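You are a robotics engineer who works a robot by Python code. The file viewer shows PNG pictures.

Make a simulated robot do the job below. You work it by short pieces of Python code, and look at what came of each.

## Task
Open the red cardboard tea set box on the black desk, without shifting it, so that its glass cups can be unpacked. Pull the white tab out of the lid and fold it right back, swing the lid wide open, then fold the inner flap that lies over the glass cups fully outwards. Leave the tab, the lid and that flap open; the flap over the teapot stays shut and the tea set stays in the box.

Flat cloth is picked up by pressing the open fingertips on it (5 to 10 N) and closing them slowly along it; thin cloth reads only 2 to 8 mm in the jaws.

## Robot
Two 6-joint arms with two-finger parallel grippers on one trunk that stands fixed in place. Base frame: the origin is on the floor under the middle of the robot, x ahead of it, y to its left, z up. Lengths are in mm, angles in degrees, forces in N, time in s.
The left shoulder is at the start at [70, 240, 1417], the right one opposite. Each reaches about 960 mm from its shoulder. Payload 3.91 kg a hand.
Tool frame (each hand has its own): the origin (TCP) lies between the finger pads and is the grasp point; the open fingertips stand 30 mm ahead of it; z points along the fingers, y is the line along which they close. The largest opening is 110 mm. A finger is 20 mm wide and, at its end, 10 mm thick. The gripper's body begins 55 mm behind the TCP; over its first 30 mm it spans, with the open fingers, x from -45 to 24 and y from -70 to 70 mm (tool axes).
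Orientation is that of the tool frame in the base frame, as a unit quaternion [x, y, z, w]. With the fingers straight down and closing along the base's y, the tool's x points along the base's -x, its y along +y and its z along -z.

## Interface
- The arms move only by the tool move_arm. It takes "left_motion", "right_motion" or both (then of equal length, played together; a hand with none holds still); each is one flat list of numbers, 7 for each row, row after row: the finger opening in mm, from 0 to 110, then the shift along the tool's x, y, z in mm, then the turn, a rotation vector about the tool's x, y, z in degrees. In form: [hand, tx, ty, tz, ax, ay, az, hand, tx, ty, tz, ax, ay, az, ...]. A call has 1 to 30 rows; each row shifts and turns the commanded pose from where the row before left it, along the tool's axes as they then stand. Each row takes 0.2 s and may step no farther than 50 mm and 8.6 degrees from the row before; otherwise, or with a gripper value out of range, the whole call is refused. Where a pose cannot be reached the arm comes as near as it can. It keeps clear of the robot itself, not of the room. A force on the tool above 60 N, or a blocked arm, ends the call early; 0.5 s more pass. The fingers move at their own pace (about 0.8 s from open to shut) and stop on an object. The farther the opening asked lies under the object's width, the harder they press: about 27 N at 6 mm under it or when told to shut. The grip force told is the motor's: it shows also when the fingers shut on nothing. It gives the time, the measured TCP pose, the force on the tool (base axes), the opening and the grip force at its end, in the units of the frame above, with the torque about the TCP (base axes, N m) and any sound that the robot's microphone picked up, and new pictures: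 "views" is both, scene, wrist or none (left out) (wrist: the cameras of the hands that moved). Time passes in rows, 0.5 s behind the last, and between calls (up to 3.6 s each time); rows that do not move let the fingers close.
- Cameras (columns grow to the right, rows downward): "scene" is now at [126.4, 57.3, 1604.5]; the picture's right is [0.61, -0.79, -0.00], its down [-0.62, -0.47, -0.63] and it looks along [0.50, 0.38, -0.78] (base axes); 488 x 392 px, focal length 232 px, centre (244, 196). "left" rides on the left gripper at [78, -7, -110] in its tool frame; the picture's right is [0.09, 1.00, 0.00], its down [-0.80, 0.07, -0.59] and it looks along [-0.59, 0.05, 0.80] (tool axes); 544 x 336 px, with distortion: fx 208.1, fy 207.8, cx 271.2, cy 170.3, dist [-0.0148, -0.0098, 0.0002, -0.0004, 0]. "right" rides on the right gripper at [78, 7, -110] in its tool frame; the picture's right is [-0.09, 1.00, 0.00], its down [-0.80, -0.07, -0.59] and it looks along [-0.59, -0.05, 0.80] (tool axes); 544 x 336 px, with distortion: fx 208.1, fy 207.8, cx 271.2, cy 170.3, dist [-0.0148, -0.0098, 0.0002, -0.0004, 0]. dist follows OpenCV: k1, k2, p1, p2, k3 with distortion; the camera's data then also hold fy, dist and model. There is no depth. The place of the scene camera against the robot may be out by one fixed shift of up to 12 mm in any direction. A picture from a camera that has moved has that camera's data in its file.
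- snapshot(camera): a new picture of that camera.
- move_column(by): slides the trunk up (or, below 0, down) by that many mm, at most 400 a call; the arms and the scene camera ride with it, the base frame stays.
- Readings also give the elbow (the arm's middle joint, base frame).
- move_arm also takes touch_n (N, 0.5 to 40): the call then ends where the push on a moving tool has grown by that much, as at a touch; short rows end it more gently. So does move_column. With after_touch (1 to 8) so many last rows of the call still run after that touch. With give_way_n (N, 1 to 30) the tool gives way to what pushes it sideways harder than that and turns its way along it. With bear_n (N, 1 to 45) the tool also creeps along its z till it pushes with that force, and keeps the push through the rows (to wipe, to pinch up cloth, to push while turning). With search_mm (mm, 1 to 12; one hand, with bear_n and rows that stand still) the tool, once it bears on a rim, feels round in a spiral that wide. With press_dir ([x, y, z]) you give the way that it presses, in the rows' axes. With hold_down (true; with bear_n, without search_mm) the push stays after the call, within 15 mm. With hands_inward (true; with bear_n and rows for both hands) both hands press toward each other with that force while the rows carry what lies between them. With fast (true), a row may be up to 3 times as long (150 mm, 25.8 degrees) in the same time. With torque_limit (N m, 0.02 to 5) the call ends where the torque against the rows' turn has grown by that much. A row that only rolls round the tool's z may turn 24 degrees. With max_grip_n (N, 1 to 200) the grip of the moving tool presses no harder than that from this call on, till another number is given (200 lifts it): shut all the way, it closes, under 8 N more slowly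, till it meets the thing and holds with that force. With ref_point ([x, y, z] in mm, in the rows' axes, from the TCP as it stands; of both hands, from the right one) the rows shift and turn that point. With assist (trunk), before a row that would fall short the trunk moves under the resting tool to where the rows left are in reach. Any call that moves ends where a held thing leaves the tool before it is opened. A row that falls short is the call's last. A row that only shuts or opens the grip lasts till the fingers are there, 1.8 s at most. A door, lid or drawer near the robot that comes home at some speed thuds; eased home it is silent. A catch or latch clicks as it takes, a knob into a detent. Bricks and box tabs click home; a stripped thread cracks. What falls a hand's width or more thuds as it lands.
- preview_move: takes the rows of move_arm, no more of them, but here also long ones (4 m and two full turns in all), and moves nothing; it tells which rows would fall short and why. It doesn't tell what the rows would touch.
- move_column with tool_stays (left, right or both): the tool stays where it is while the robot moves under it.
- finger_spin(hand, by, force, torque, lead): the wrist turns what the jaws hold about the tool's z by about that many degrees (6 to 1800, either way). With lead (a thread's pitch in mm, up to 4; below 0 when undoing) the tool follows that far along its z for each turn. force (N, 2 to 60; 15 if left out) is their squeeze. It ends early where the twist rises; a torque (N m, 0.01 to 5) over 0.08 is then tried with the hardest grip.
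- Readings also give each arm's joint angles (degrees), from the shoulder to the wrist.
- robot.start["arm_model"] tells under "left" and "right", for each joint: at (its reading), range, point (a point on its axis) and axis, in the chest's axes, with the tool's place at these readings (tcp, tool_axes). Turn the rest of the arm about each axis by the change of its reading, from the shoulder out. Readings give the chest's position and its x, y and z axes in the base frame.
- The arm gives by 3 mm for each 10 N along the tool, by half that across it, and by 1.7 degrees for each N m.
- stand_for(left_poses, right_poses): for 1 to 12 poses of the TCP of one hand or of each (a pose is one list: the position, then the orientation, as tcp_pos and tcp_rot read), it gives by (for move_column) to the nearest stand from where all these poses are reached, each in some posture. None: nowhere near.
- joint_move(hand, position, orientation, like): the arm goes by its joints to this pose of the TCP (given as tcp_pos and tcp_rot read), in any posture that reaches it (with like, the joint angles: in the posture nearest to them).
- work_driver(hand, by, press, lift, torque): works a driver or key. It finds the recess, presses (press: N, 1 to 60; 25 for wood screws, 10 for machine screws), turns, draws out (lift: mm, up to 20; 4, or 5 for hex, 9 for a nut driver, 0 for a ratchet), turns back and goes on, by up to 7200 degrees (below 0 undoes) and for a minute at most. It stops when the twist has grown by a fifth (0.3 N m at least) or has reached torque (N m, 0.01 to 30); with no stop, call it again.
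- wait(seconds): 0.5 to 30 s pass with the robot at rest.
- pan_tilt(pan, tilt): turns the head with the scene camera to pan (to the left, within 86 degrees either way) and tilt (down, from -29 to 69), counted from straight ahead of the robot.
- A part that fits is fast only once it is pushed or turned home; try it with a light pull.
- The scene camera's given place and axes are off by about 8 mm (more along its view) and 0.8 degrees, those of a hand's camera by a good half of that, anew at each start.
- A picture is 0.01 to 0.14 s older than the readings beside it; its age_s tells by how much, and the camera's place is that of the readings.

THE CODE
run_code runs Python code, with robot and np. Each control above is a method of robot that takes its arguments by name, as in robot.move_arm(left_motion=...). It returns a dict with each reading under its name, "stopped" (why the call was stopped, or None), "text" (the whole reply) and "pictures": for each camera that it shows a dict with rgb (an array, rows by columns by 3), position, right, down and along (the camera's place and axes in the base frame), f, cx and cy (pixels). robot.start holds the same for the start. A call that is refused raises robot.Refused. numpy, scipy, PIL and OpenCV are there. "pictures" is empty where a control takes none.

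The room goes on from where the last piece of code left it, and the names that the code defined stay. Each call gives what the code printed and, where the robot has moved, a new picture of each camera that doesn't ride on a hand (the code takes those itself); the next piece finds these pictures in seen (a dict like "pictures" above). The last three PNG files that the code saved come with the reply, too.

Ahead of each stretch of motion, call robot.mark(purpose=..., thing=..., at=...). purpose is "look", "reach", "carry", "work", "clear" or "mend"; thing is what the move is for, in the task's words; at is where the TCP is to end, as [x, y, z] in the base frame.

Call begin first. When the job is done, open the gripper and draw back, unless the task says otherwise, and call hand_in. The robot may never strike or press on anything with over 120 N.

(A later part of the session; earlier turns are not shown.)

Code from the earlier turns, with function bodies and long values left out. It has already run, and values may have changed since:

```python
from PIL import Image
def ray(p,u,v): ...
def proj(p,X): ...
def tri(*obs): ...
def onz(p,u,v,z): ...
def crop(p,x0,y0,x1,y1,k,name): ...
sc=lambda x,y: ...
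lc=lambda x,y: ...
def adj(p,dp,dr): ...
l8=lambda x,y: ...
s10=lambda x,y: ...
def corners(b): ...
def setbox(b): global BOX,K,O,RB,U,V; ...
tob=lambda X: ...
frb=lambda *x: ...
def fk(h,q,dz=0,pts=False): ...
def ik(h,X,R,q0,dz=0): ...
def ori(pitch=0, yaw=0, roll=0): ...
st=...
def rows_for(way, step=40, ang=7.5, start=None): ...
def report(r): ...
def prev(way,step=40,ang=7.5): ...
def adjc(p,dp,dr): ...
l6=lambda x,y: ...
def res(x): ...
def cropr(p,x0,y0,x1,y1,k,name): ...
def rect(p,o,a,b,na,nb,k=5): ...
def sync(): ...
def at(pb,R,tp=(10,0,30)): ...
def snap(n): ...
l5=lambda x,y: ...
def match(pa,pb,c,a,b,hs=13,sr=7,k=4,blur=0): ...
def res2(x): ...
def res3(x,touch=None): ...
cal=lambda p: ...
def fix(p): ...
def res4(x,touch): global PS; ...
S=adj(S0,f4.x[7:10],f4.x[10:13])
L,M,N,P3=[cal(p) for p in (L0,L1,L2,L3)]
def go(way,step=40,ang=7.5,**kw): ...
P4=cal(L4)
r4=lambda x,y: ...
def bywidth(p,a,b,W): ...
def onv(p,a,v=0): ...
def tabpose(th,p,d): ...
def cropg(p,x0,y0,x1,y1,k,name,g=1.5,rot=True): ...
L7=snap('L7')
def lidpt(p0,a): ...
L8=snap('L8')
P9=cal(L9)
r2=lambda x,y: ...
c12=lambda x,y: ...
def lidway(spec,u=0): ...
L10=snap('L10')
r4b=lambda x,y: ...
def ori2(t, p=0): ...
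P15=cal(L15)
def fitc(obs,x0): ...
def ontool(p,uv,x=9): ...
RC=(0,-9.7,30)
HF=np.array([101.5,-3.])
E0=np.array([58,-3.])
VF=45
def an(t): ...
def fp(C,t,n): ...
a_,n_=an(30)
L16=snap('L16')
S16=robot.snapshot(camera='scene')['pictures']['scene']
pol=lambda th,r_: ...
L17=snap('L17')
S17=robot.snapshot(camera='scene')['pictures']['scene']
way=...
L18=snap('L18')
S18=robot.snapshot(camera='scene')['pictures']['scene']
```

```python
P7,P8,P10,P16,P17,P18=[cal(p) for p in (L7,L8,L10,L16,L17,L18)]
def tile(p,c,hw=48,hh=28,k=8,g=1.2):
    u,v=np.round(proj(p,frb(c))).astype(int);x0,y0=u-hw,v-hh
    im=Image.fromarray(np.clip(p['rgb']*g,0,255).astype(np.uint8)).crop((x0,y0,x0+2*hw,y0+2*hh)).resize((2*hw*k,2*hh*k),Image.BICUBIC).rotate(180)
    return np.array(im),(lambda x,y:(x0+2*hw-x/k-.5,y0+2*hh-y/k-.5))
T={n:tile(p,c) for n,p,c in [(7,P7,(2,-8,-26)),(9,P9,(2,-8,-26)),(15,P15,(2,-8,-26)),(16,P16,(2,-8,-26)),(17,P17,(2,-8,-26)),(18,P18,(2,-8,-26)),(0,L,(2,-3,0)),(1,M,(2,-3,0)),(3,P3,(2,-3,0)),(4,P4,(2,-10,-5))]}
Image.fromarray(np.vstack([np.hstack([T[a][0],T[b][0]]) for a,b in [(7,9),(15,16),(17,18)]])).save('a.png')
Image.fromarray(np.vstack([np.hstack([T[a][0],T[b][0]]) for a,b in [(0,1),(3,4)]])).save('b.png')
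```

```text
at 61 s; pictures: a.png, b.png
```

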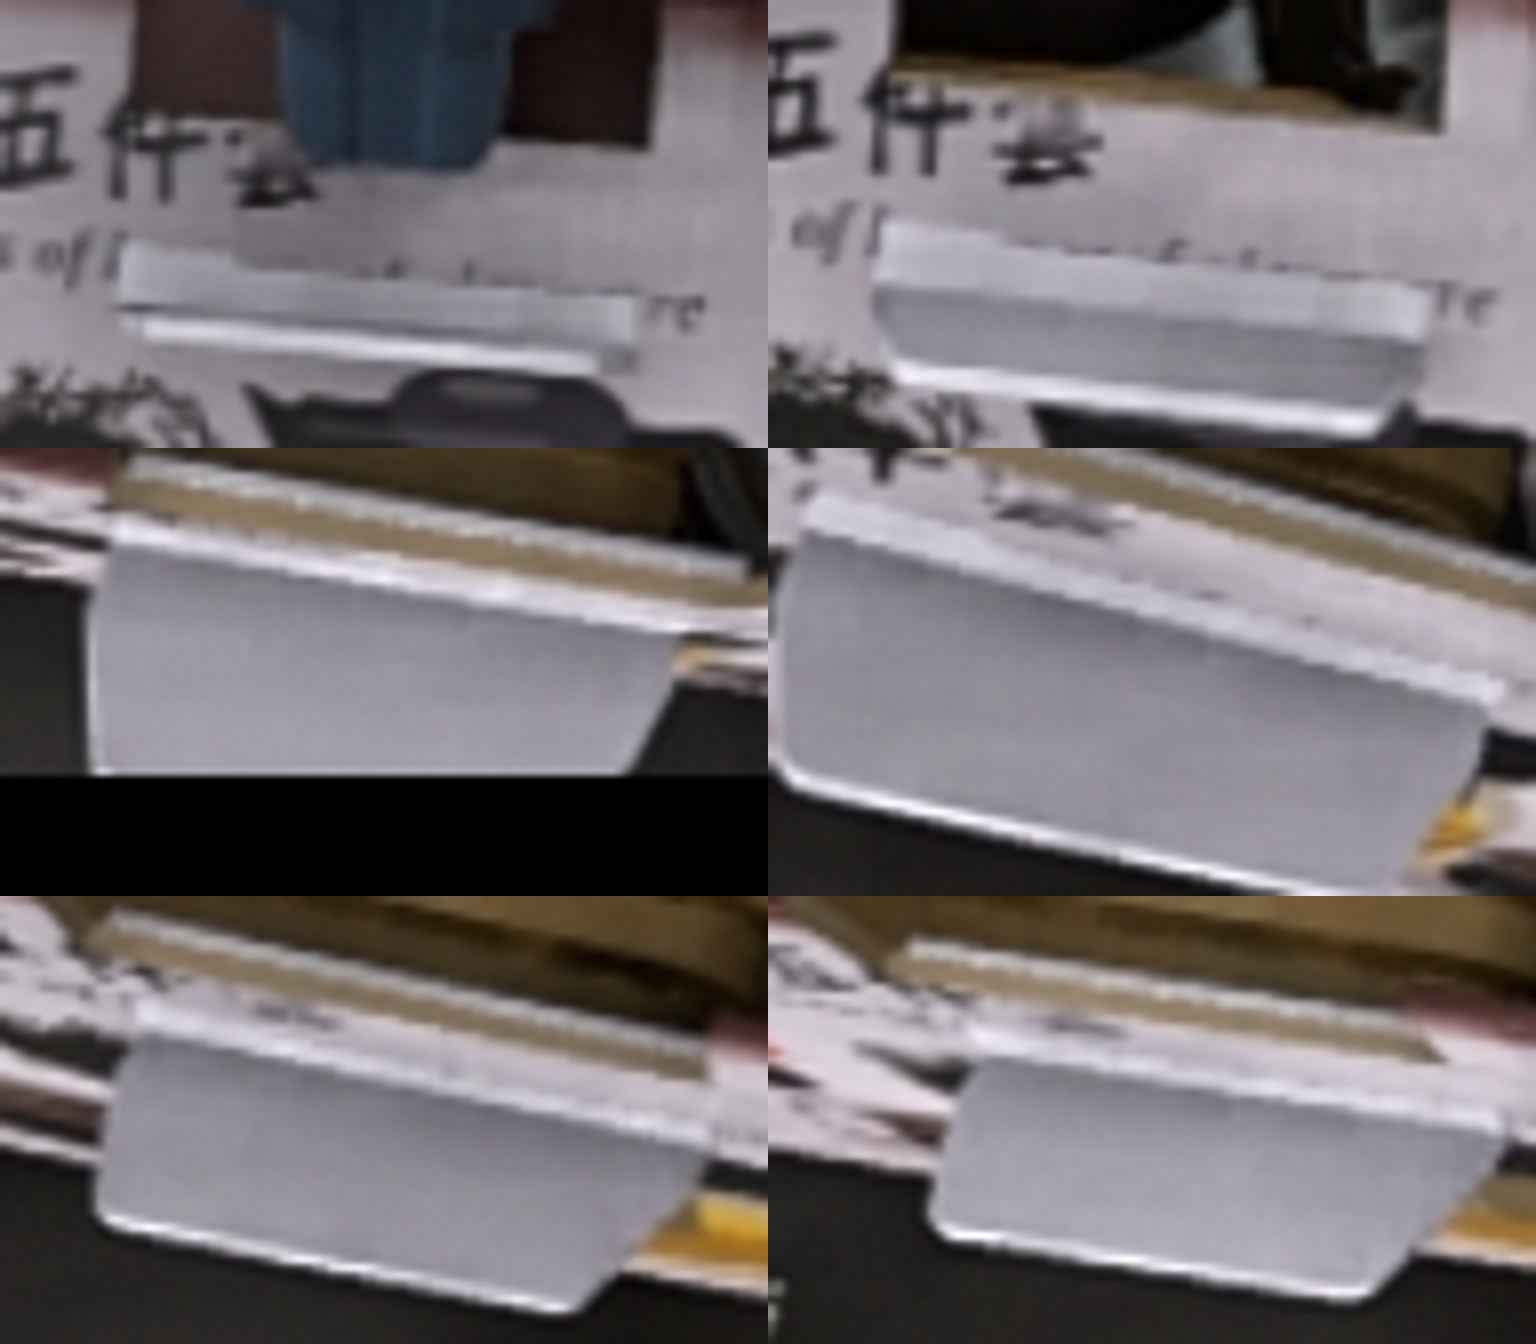

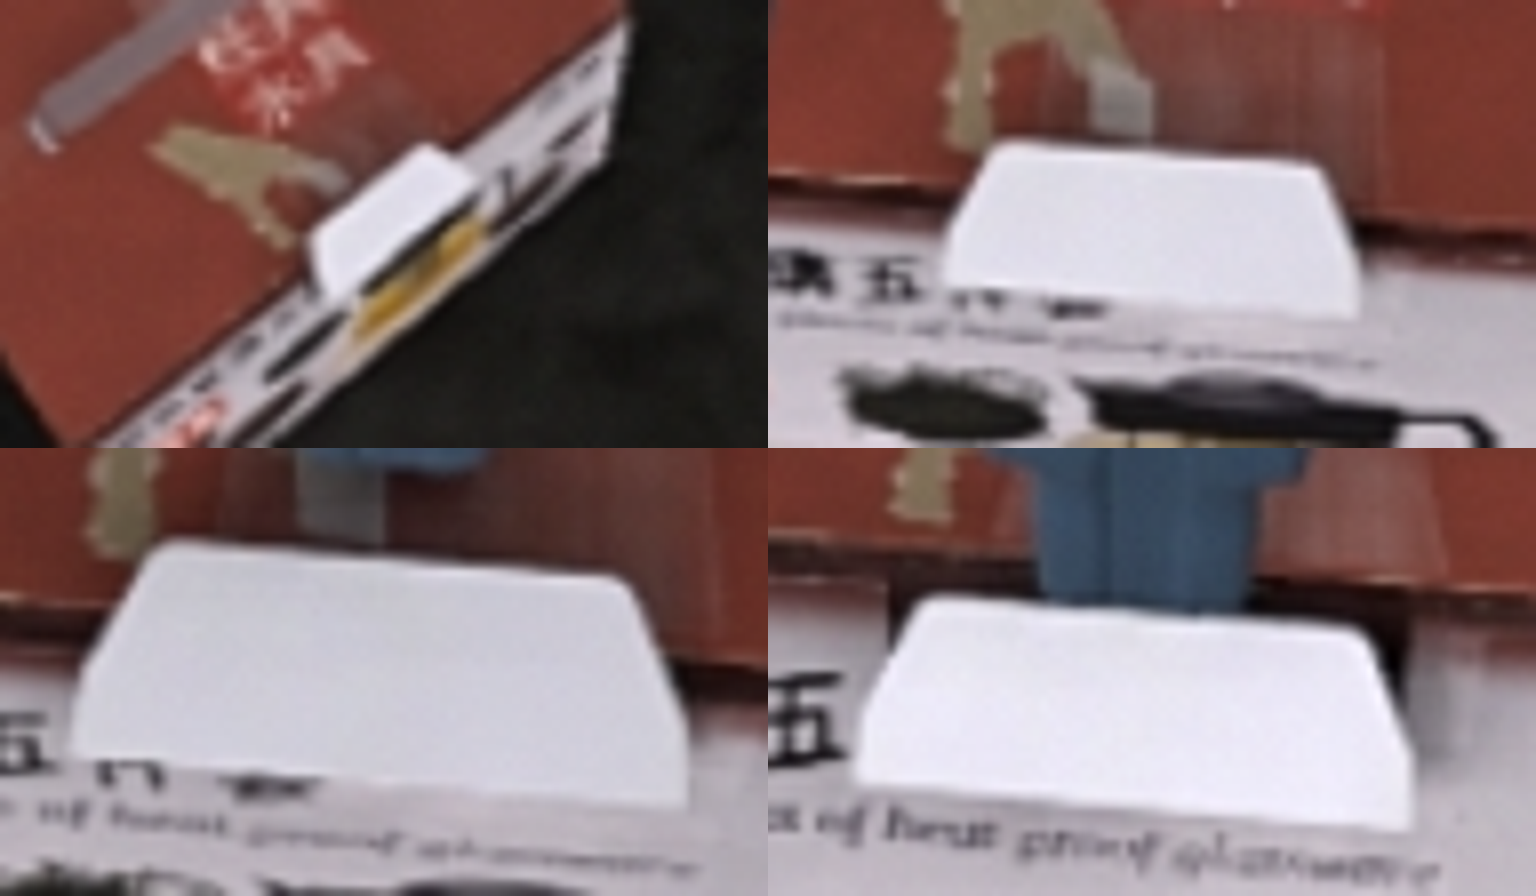

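```python
PP={7:P7,9:P9,15:P15,16:P16,17:P17,18:P18,0:L,1:M,3:P3,4:P4}
OFF={7:(0,0),9:(768,0),15:(0,448),16:(768,448),17:(0,896),18:(768,896),0:(0,0),1:(768,0),3:(0,448),4:(768,448)}
def line2(obs,extra=[]):
    A=[];b=[]
    for o,d in [ray(PP[n],*T[n][1](x-OFF[n][0],y-OFF[n][1])) for n,x,y in obs]+[ray(*e) for e in extra]:
        o=tob(o)[1:];d=(RB.T@d)[1:];nn=np.array([-d[1],d[0]])/np.hypot(*d);A.append(nn);b.append(nn@o)
    A=np.array(A);x=np.linalg.lstsq(A,b,rcond=None)[0];return x,A@x-b
tipm=line2([(7,370,345),(9,1140,397),(16,1100,843),(17,340,1264),(18,1150,1262)]);print('tip mid',tipm)
kn=line2([(7,370,320),(9,1140,313),(15,390,588),(16,1130,612),(17,410,1086),(18,1230,1096)]);print('knee inner',kn)
print('emerge',line2([(7,370,279),(9,1140,262),(16,1150,580),(17,420,1055),(18,1240,1070)]))
print('notch outer',line2([(7,570,143),(9,1250,110),(15,400,562),(16,1280,545),(17,400,1012),(18,1170,1024)]))
print('root by z',[tob(onz(PP[n],*T[n][1](x-OFF[n][0],y-OFF[n][1]),O[2]-17.5)) for n,x,y in [(15,430,513),(16,1300,503),(17,410,978),(18,1170,990)]])
print('start tip',line2([(0,372,183),(1,1150,151),(3,390,557)],[(S,*s10(436,481))]))
print('start knee',line2([(0,403,243),(1,1150,303),(3,380,780)],[(S,*s10(436,526))]))
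d=tipm[0]-(kn[0]-[0,1]);print(np.degrees(np.arctan2(d[1],d[0])))
```

```text
tip mid (array([-18.49, -35.83]), array([ 0.01,  0.05, -0.75,  0.41,  0.3 ]))
knee inner (array([ -1.75, -37.69]), array([-0.26,  0.3 , -0.55, -0.68,  0.37,  0.77]))
emerge (array([ -0.2, -33.7]), array([-0.13,  0.23, -0.55, -0.14,  0.6 ]))
notch outer (array([ -0.74, -17.88]), array([ 0.02,  0.05, -0.02, -0.5 , -0.15,  0.63]))
root by z [array([  1.26,   3.07, -17.5 ]), array([  7.35,   2.98, -17.5 ]), array([  1.21,   2.41, -17.5 ]), array([  2.94,   1.54, -17.5 ])]
start tip (array([3.49, 9.26]), array([-0.7 ,  1.46,  0.86, -1.66]))
start knee (array([-14.05,   2.21]), array([-1.14,  1.71,  0.68, -1.31]))
170.29713493822496
at 61 s; pictures: none, as the robot has not moved
```

```python
X,R=st['X'],st['R']
way=[(X+RB@np.array([-8,0,35]),R,0,2),(frb(85,10,150),ori2(6,5),50,3),(frb(20,-70,250),ori(5),110,5)]
prev(way)
robot.mark(purpose='clear',thing='inner flap over the glass cups',at=list(way[-1][0]))
r=go(way)
L19=snap('L19');P19=cal(L19)
cropg(L19,120,50,420,220,5,'b.png',1.2)
S19=robot.snapshot(camera='scene')['pictures']['scene'];crop(S19,160,120,260,230,9,'a.png')
Image.fromarray(np.vstack([rect(p,(-120,0,20),(1,0,0),(0,0,-1),240,160,3) for p in (M,P19)])).save('c.png')
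print('box corners now',onv(P18,r4b(668,588),-1),tob(onz(P18,*r4b(668,588),O[2]-2)),tob(onz(P18,*r4b(647,711),O[2]-124)))
```

```text
10 every row is in reach
stopped None t 63.9 
 tcp [ 23.35 -71.82 250.01] tip [ 23.09 -69.18 220.13] z [-0.01  0.09 -1.  ] y [-1.   -0.    0.01] 
 F [0.14 0.28 0.1 ] T [-0.01 -0.04  0.02] w 109.9 g 0.0 q [14.0, 51.1, 0.0, 109.2, 51.5, -113.3, 59.6]
  > left joints allow a turn about the tool's z of: [230.0, -110.0]
 rows 10 err [ 3.35 -1.82  0.01] [0.39 0.32 0.01]
 corner [ 23.08 -79.14 219.25]
box corners now [104.78  -1.     3.4 ] [104.75   0.52  -2.  ] [ 104.09   -0.45 -124.  ]
at 64 s; pictures: scene, b.png, a.png, c.png
```

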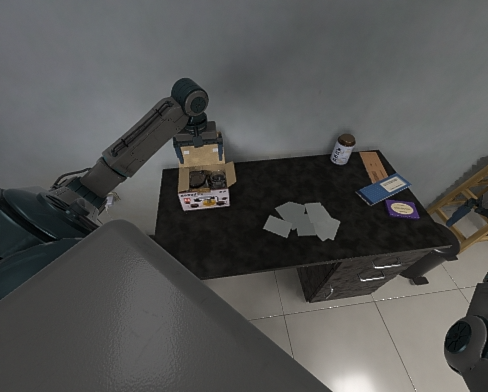

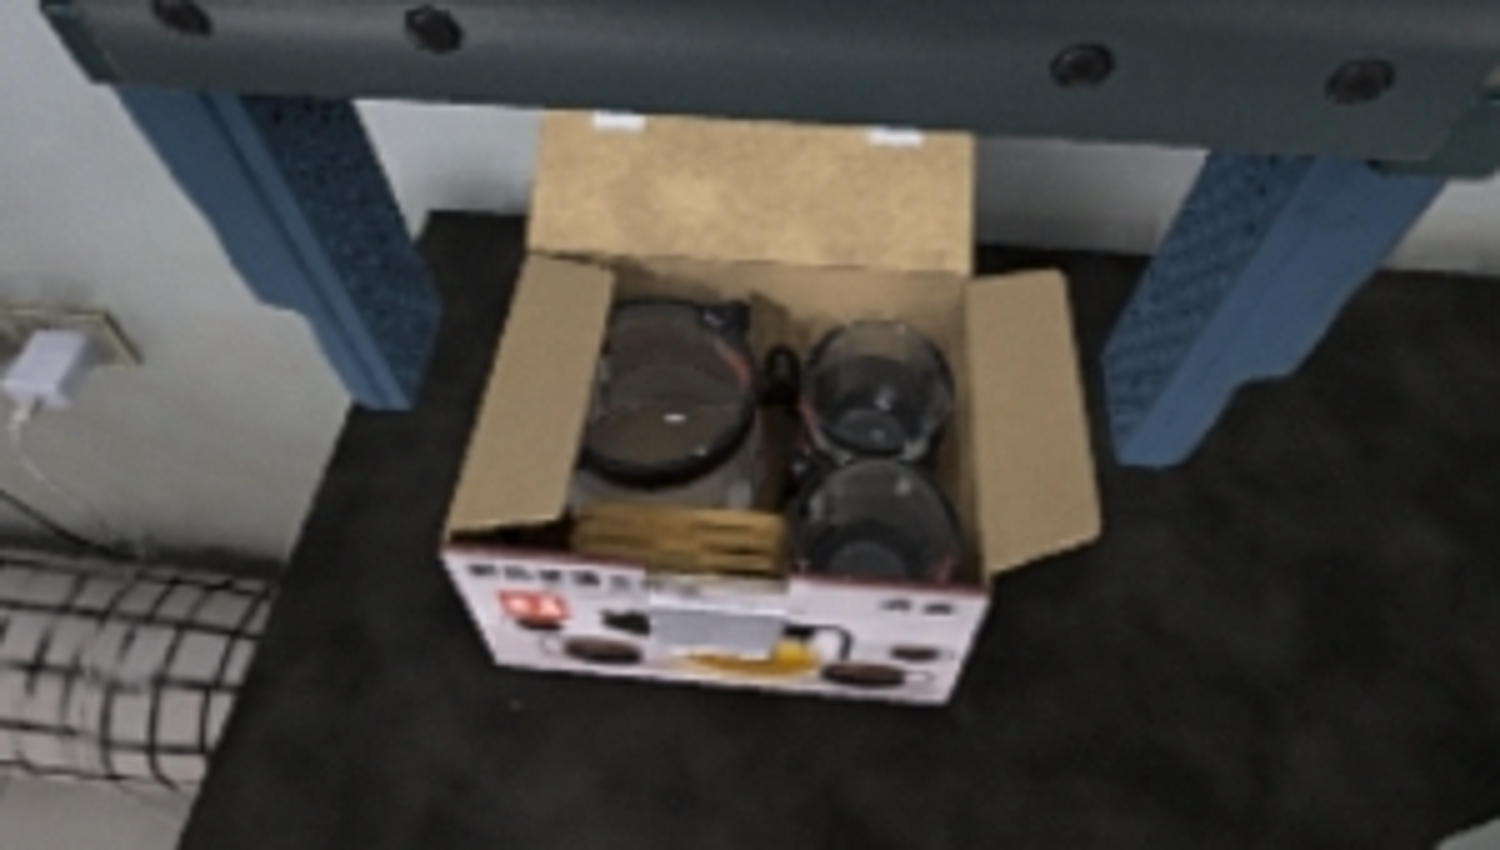

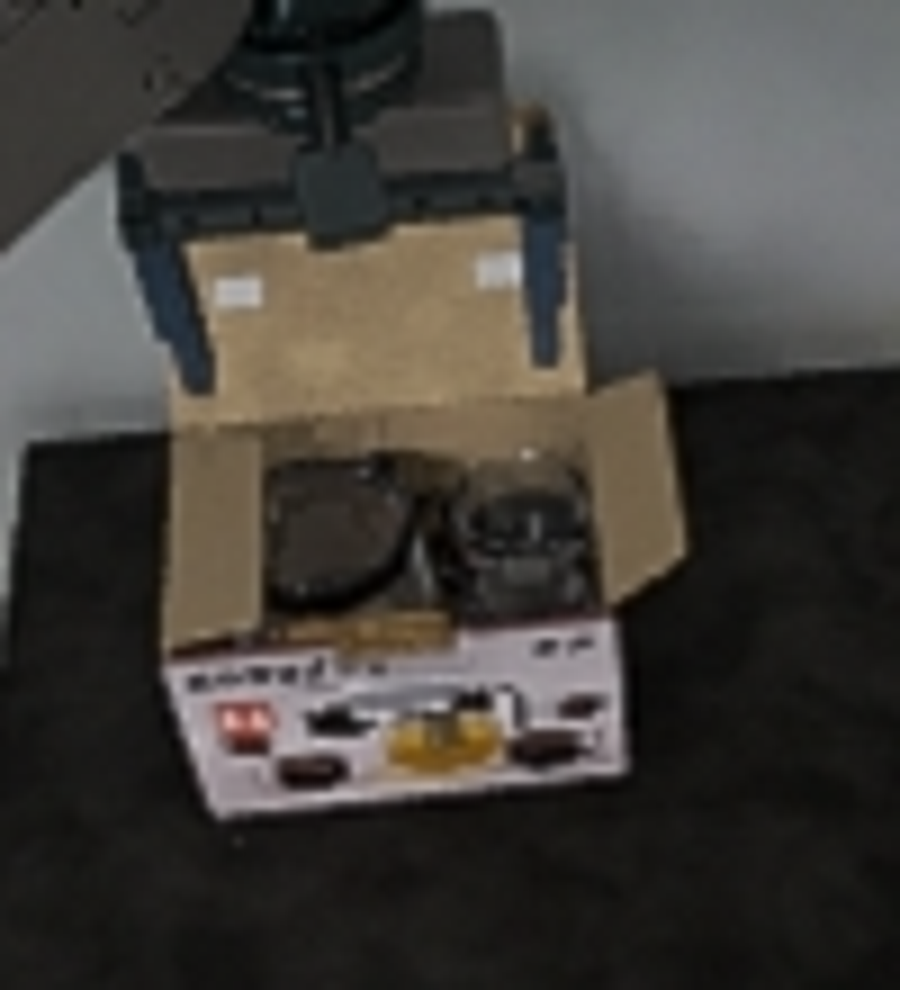

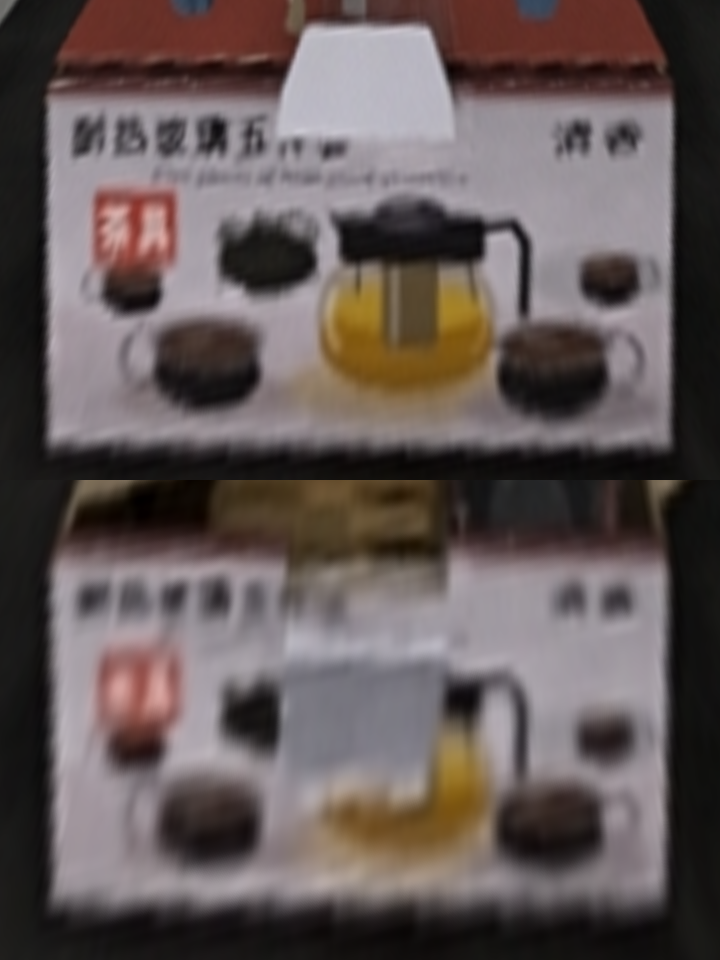

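Request:
hand_in()

```text
Handed in.
```

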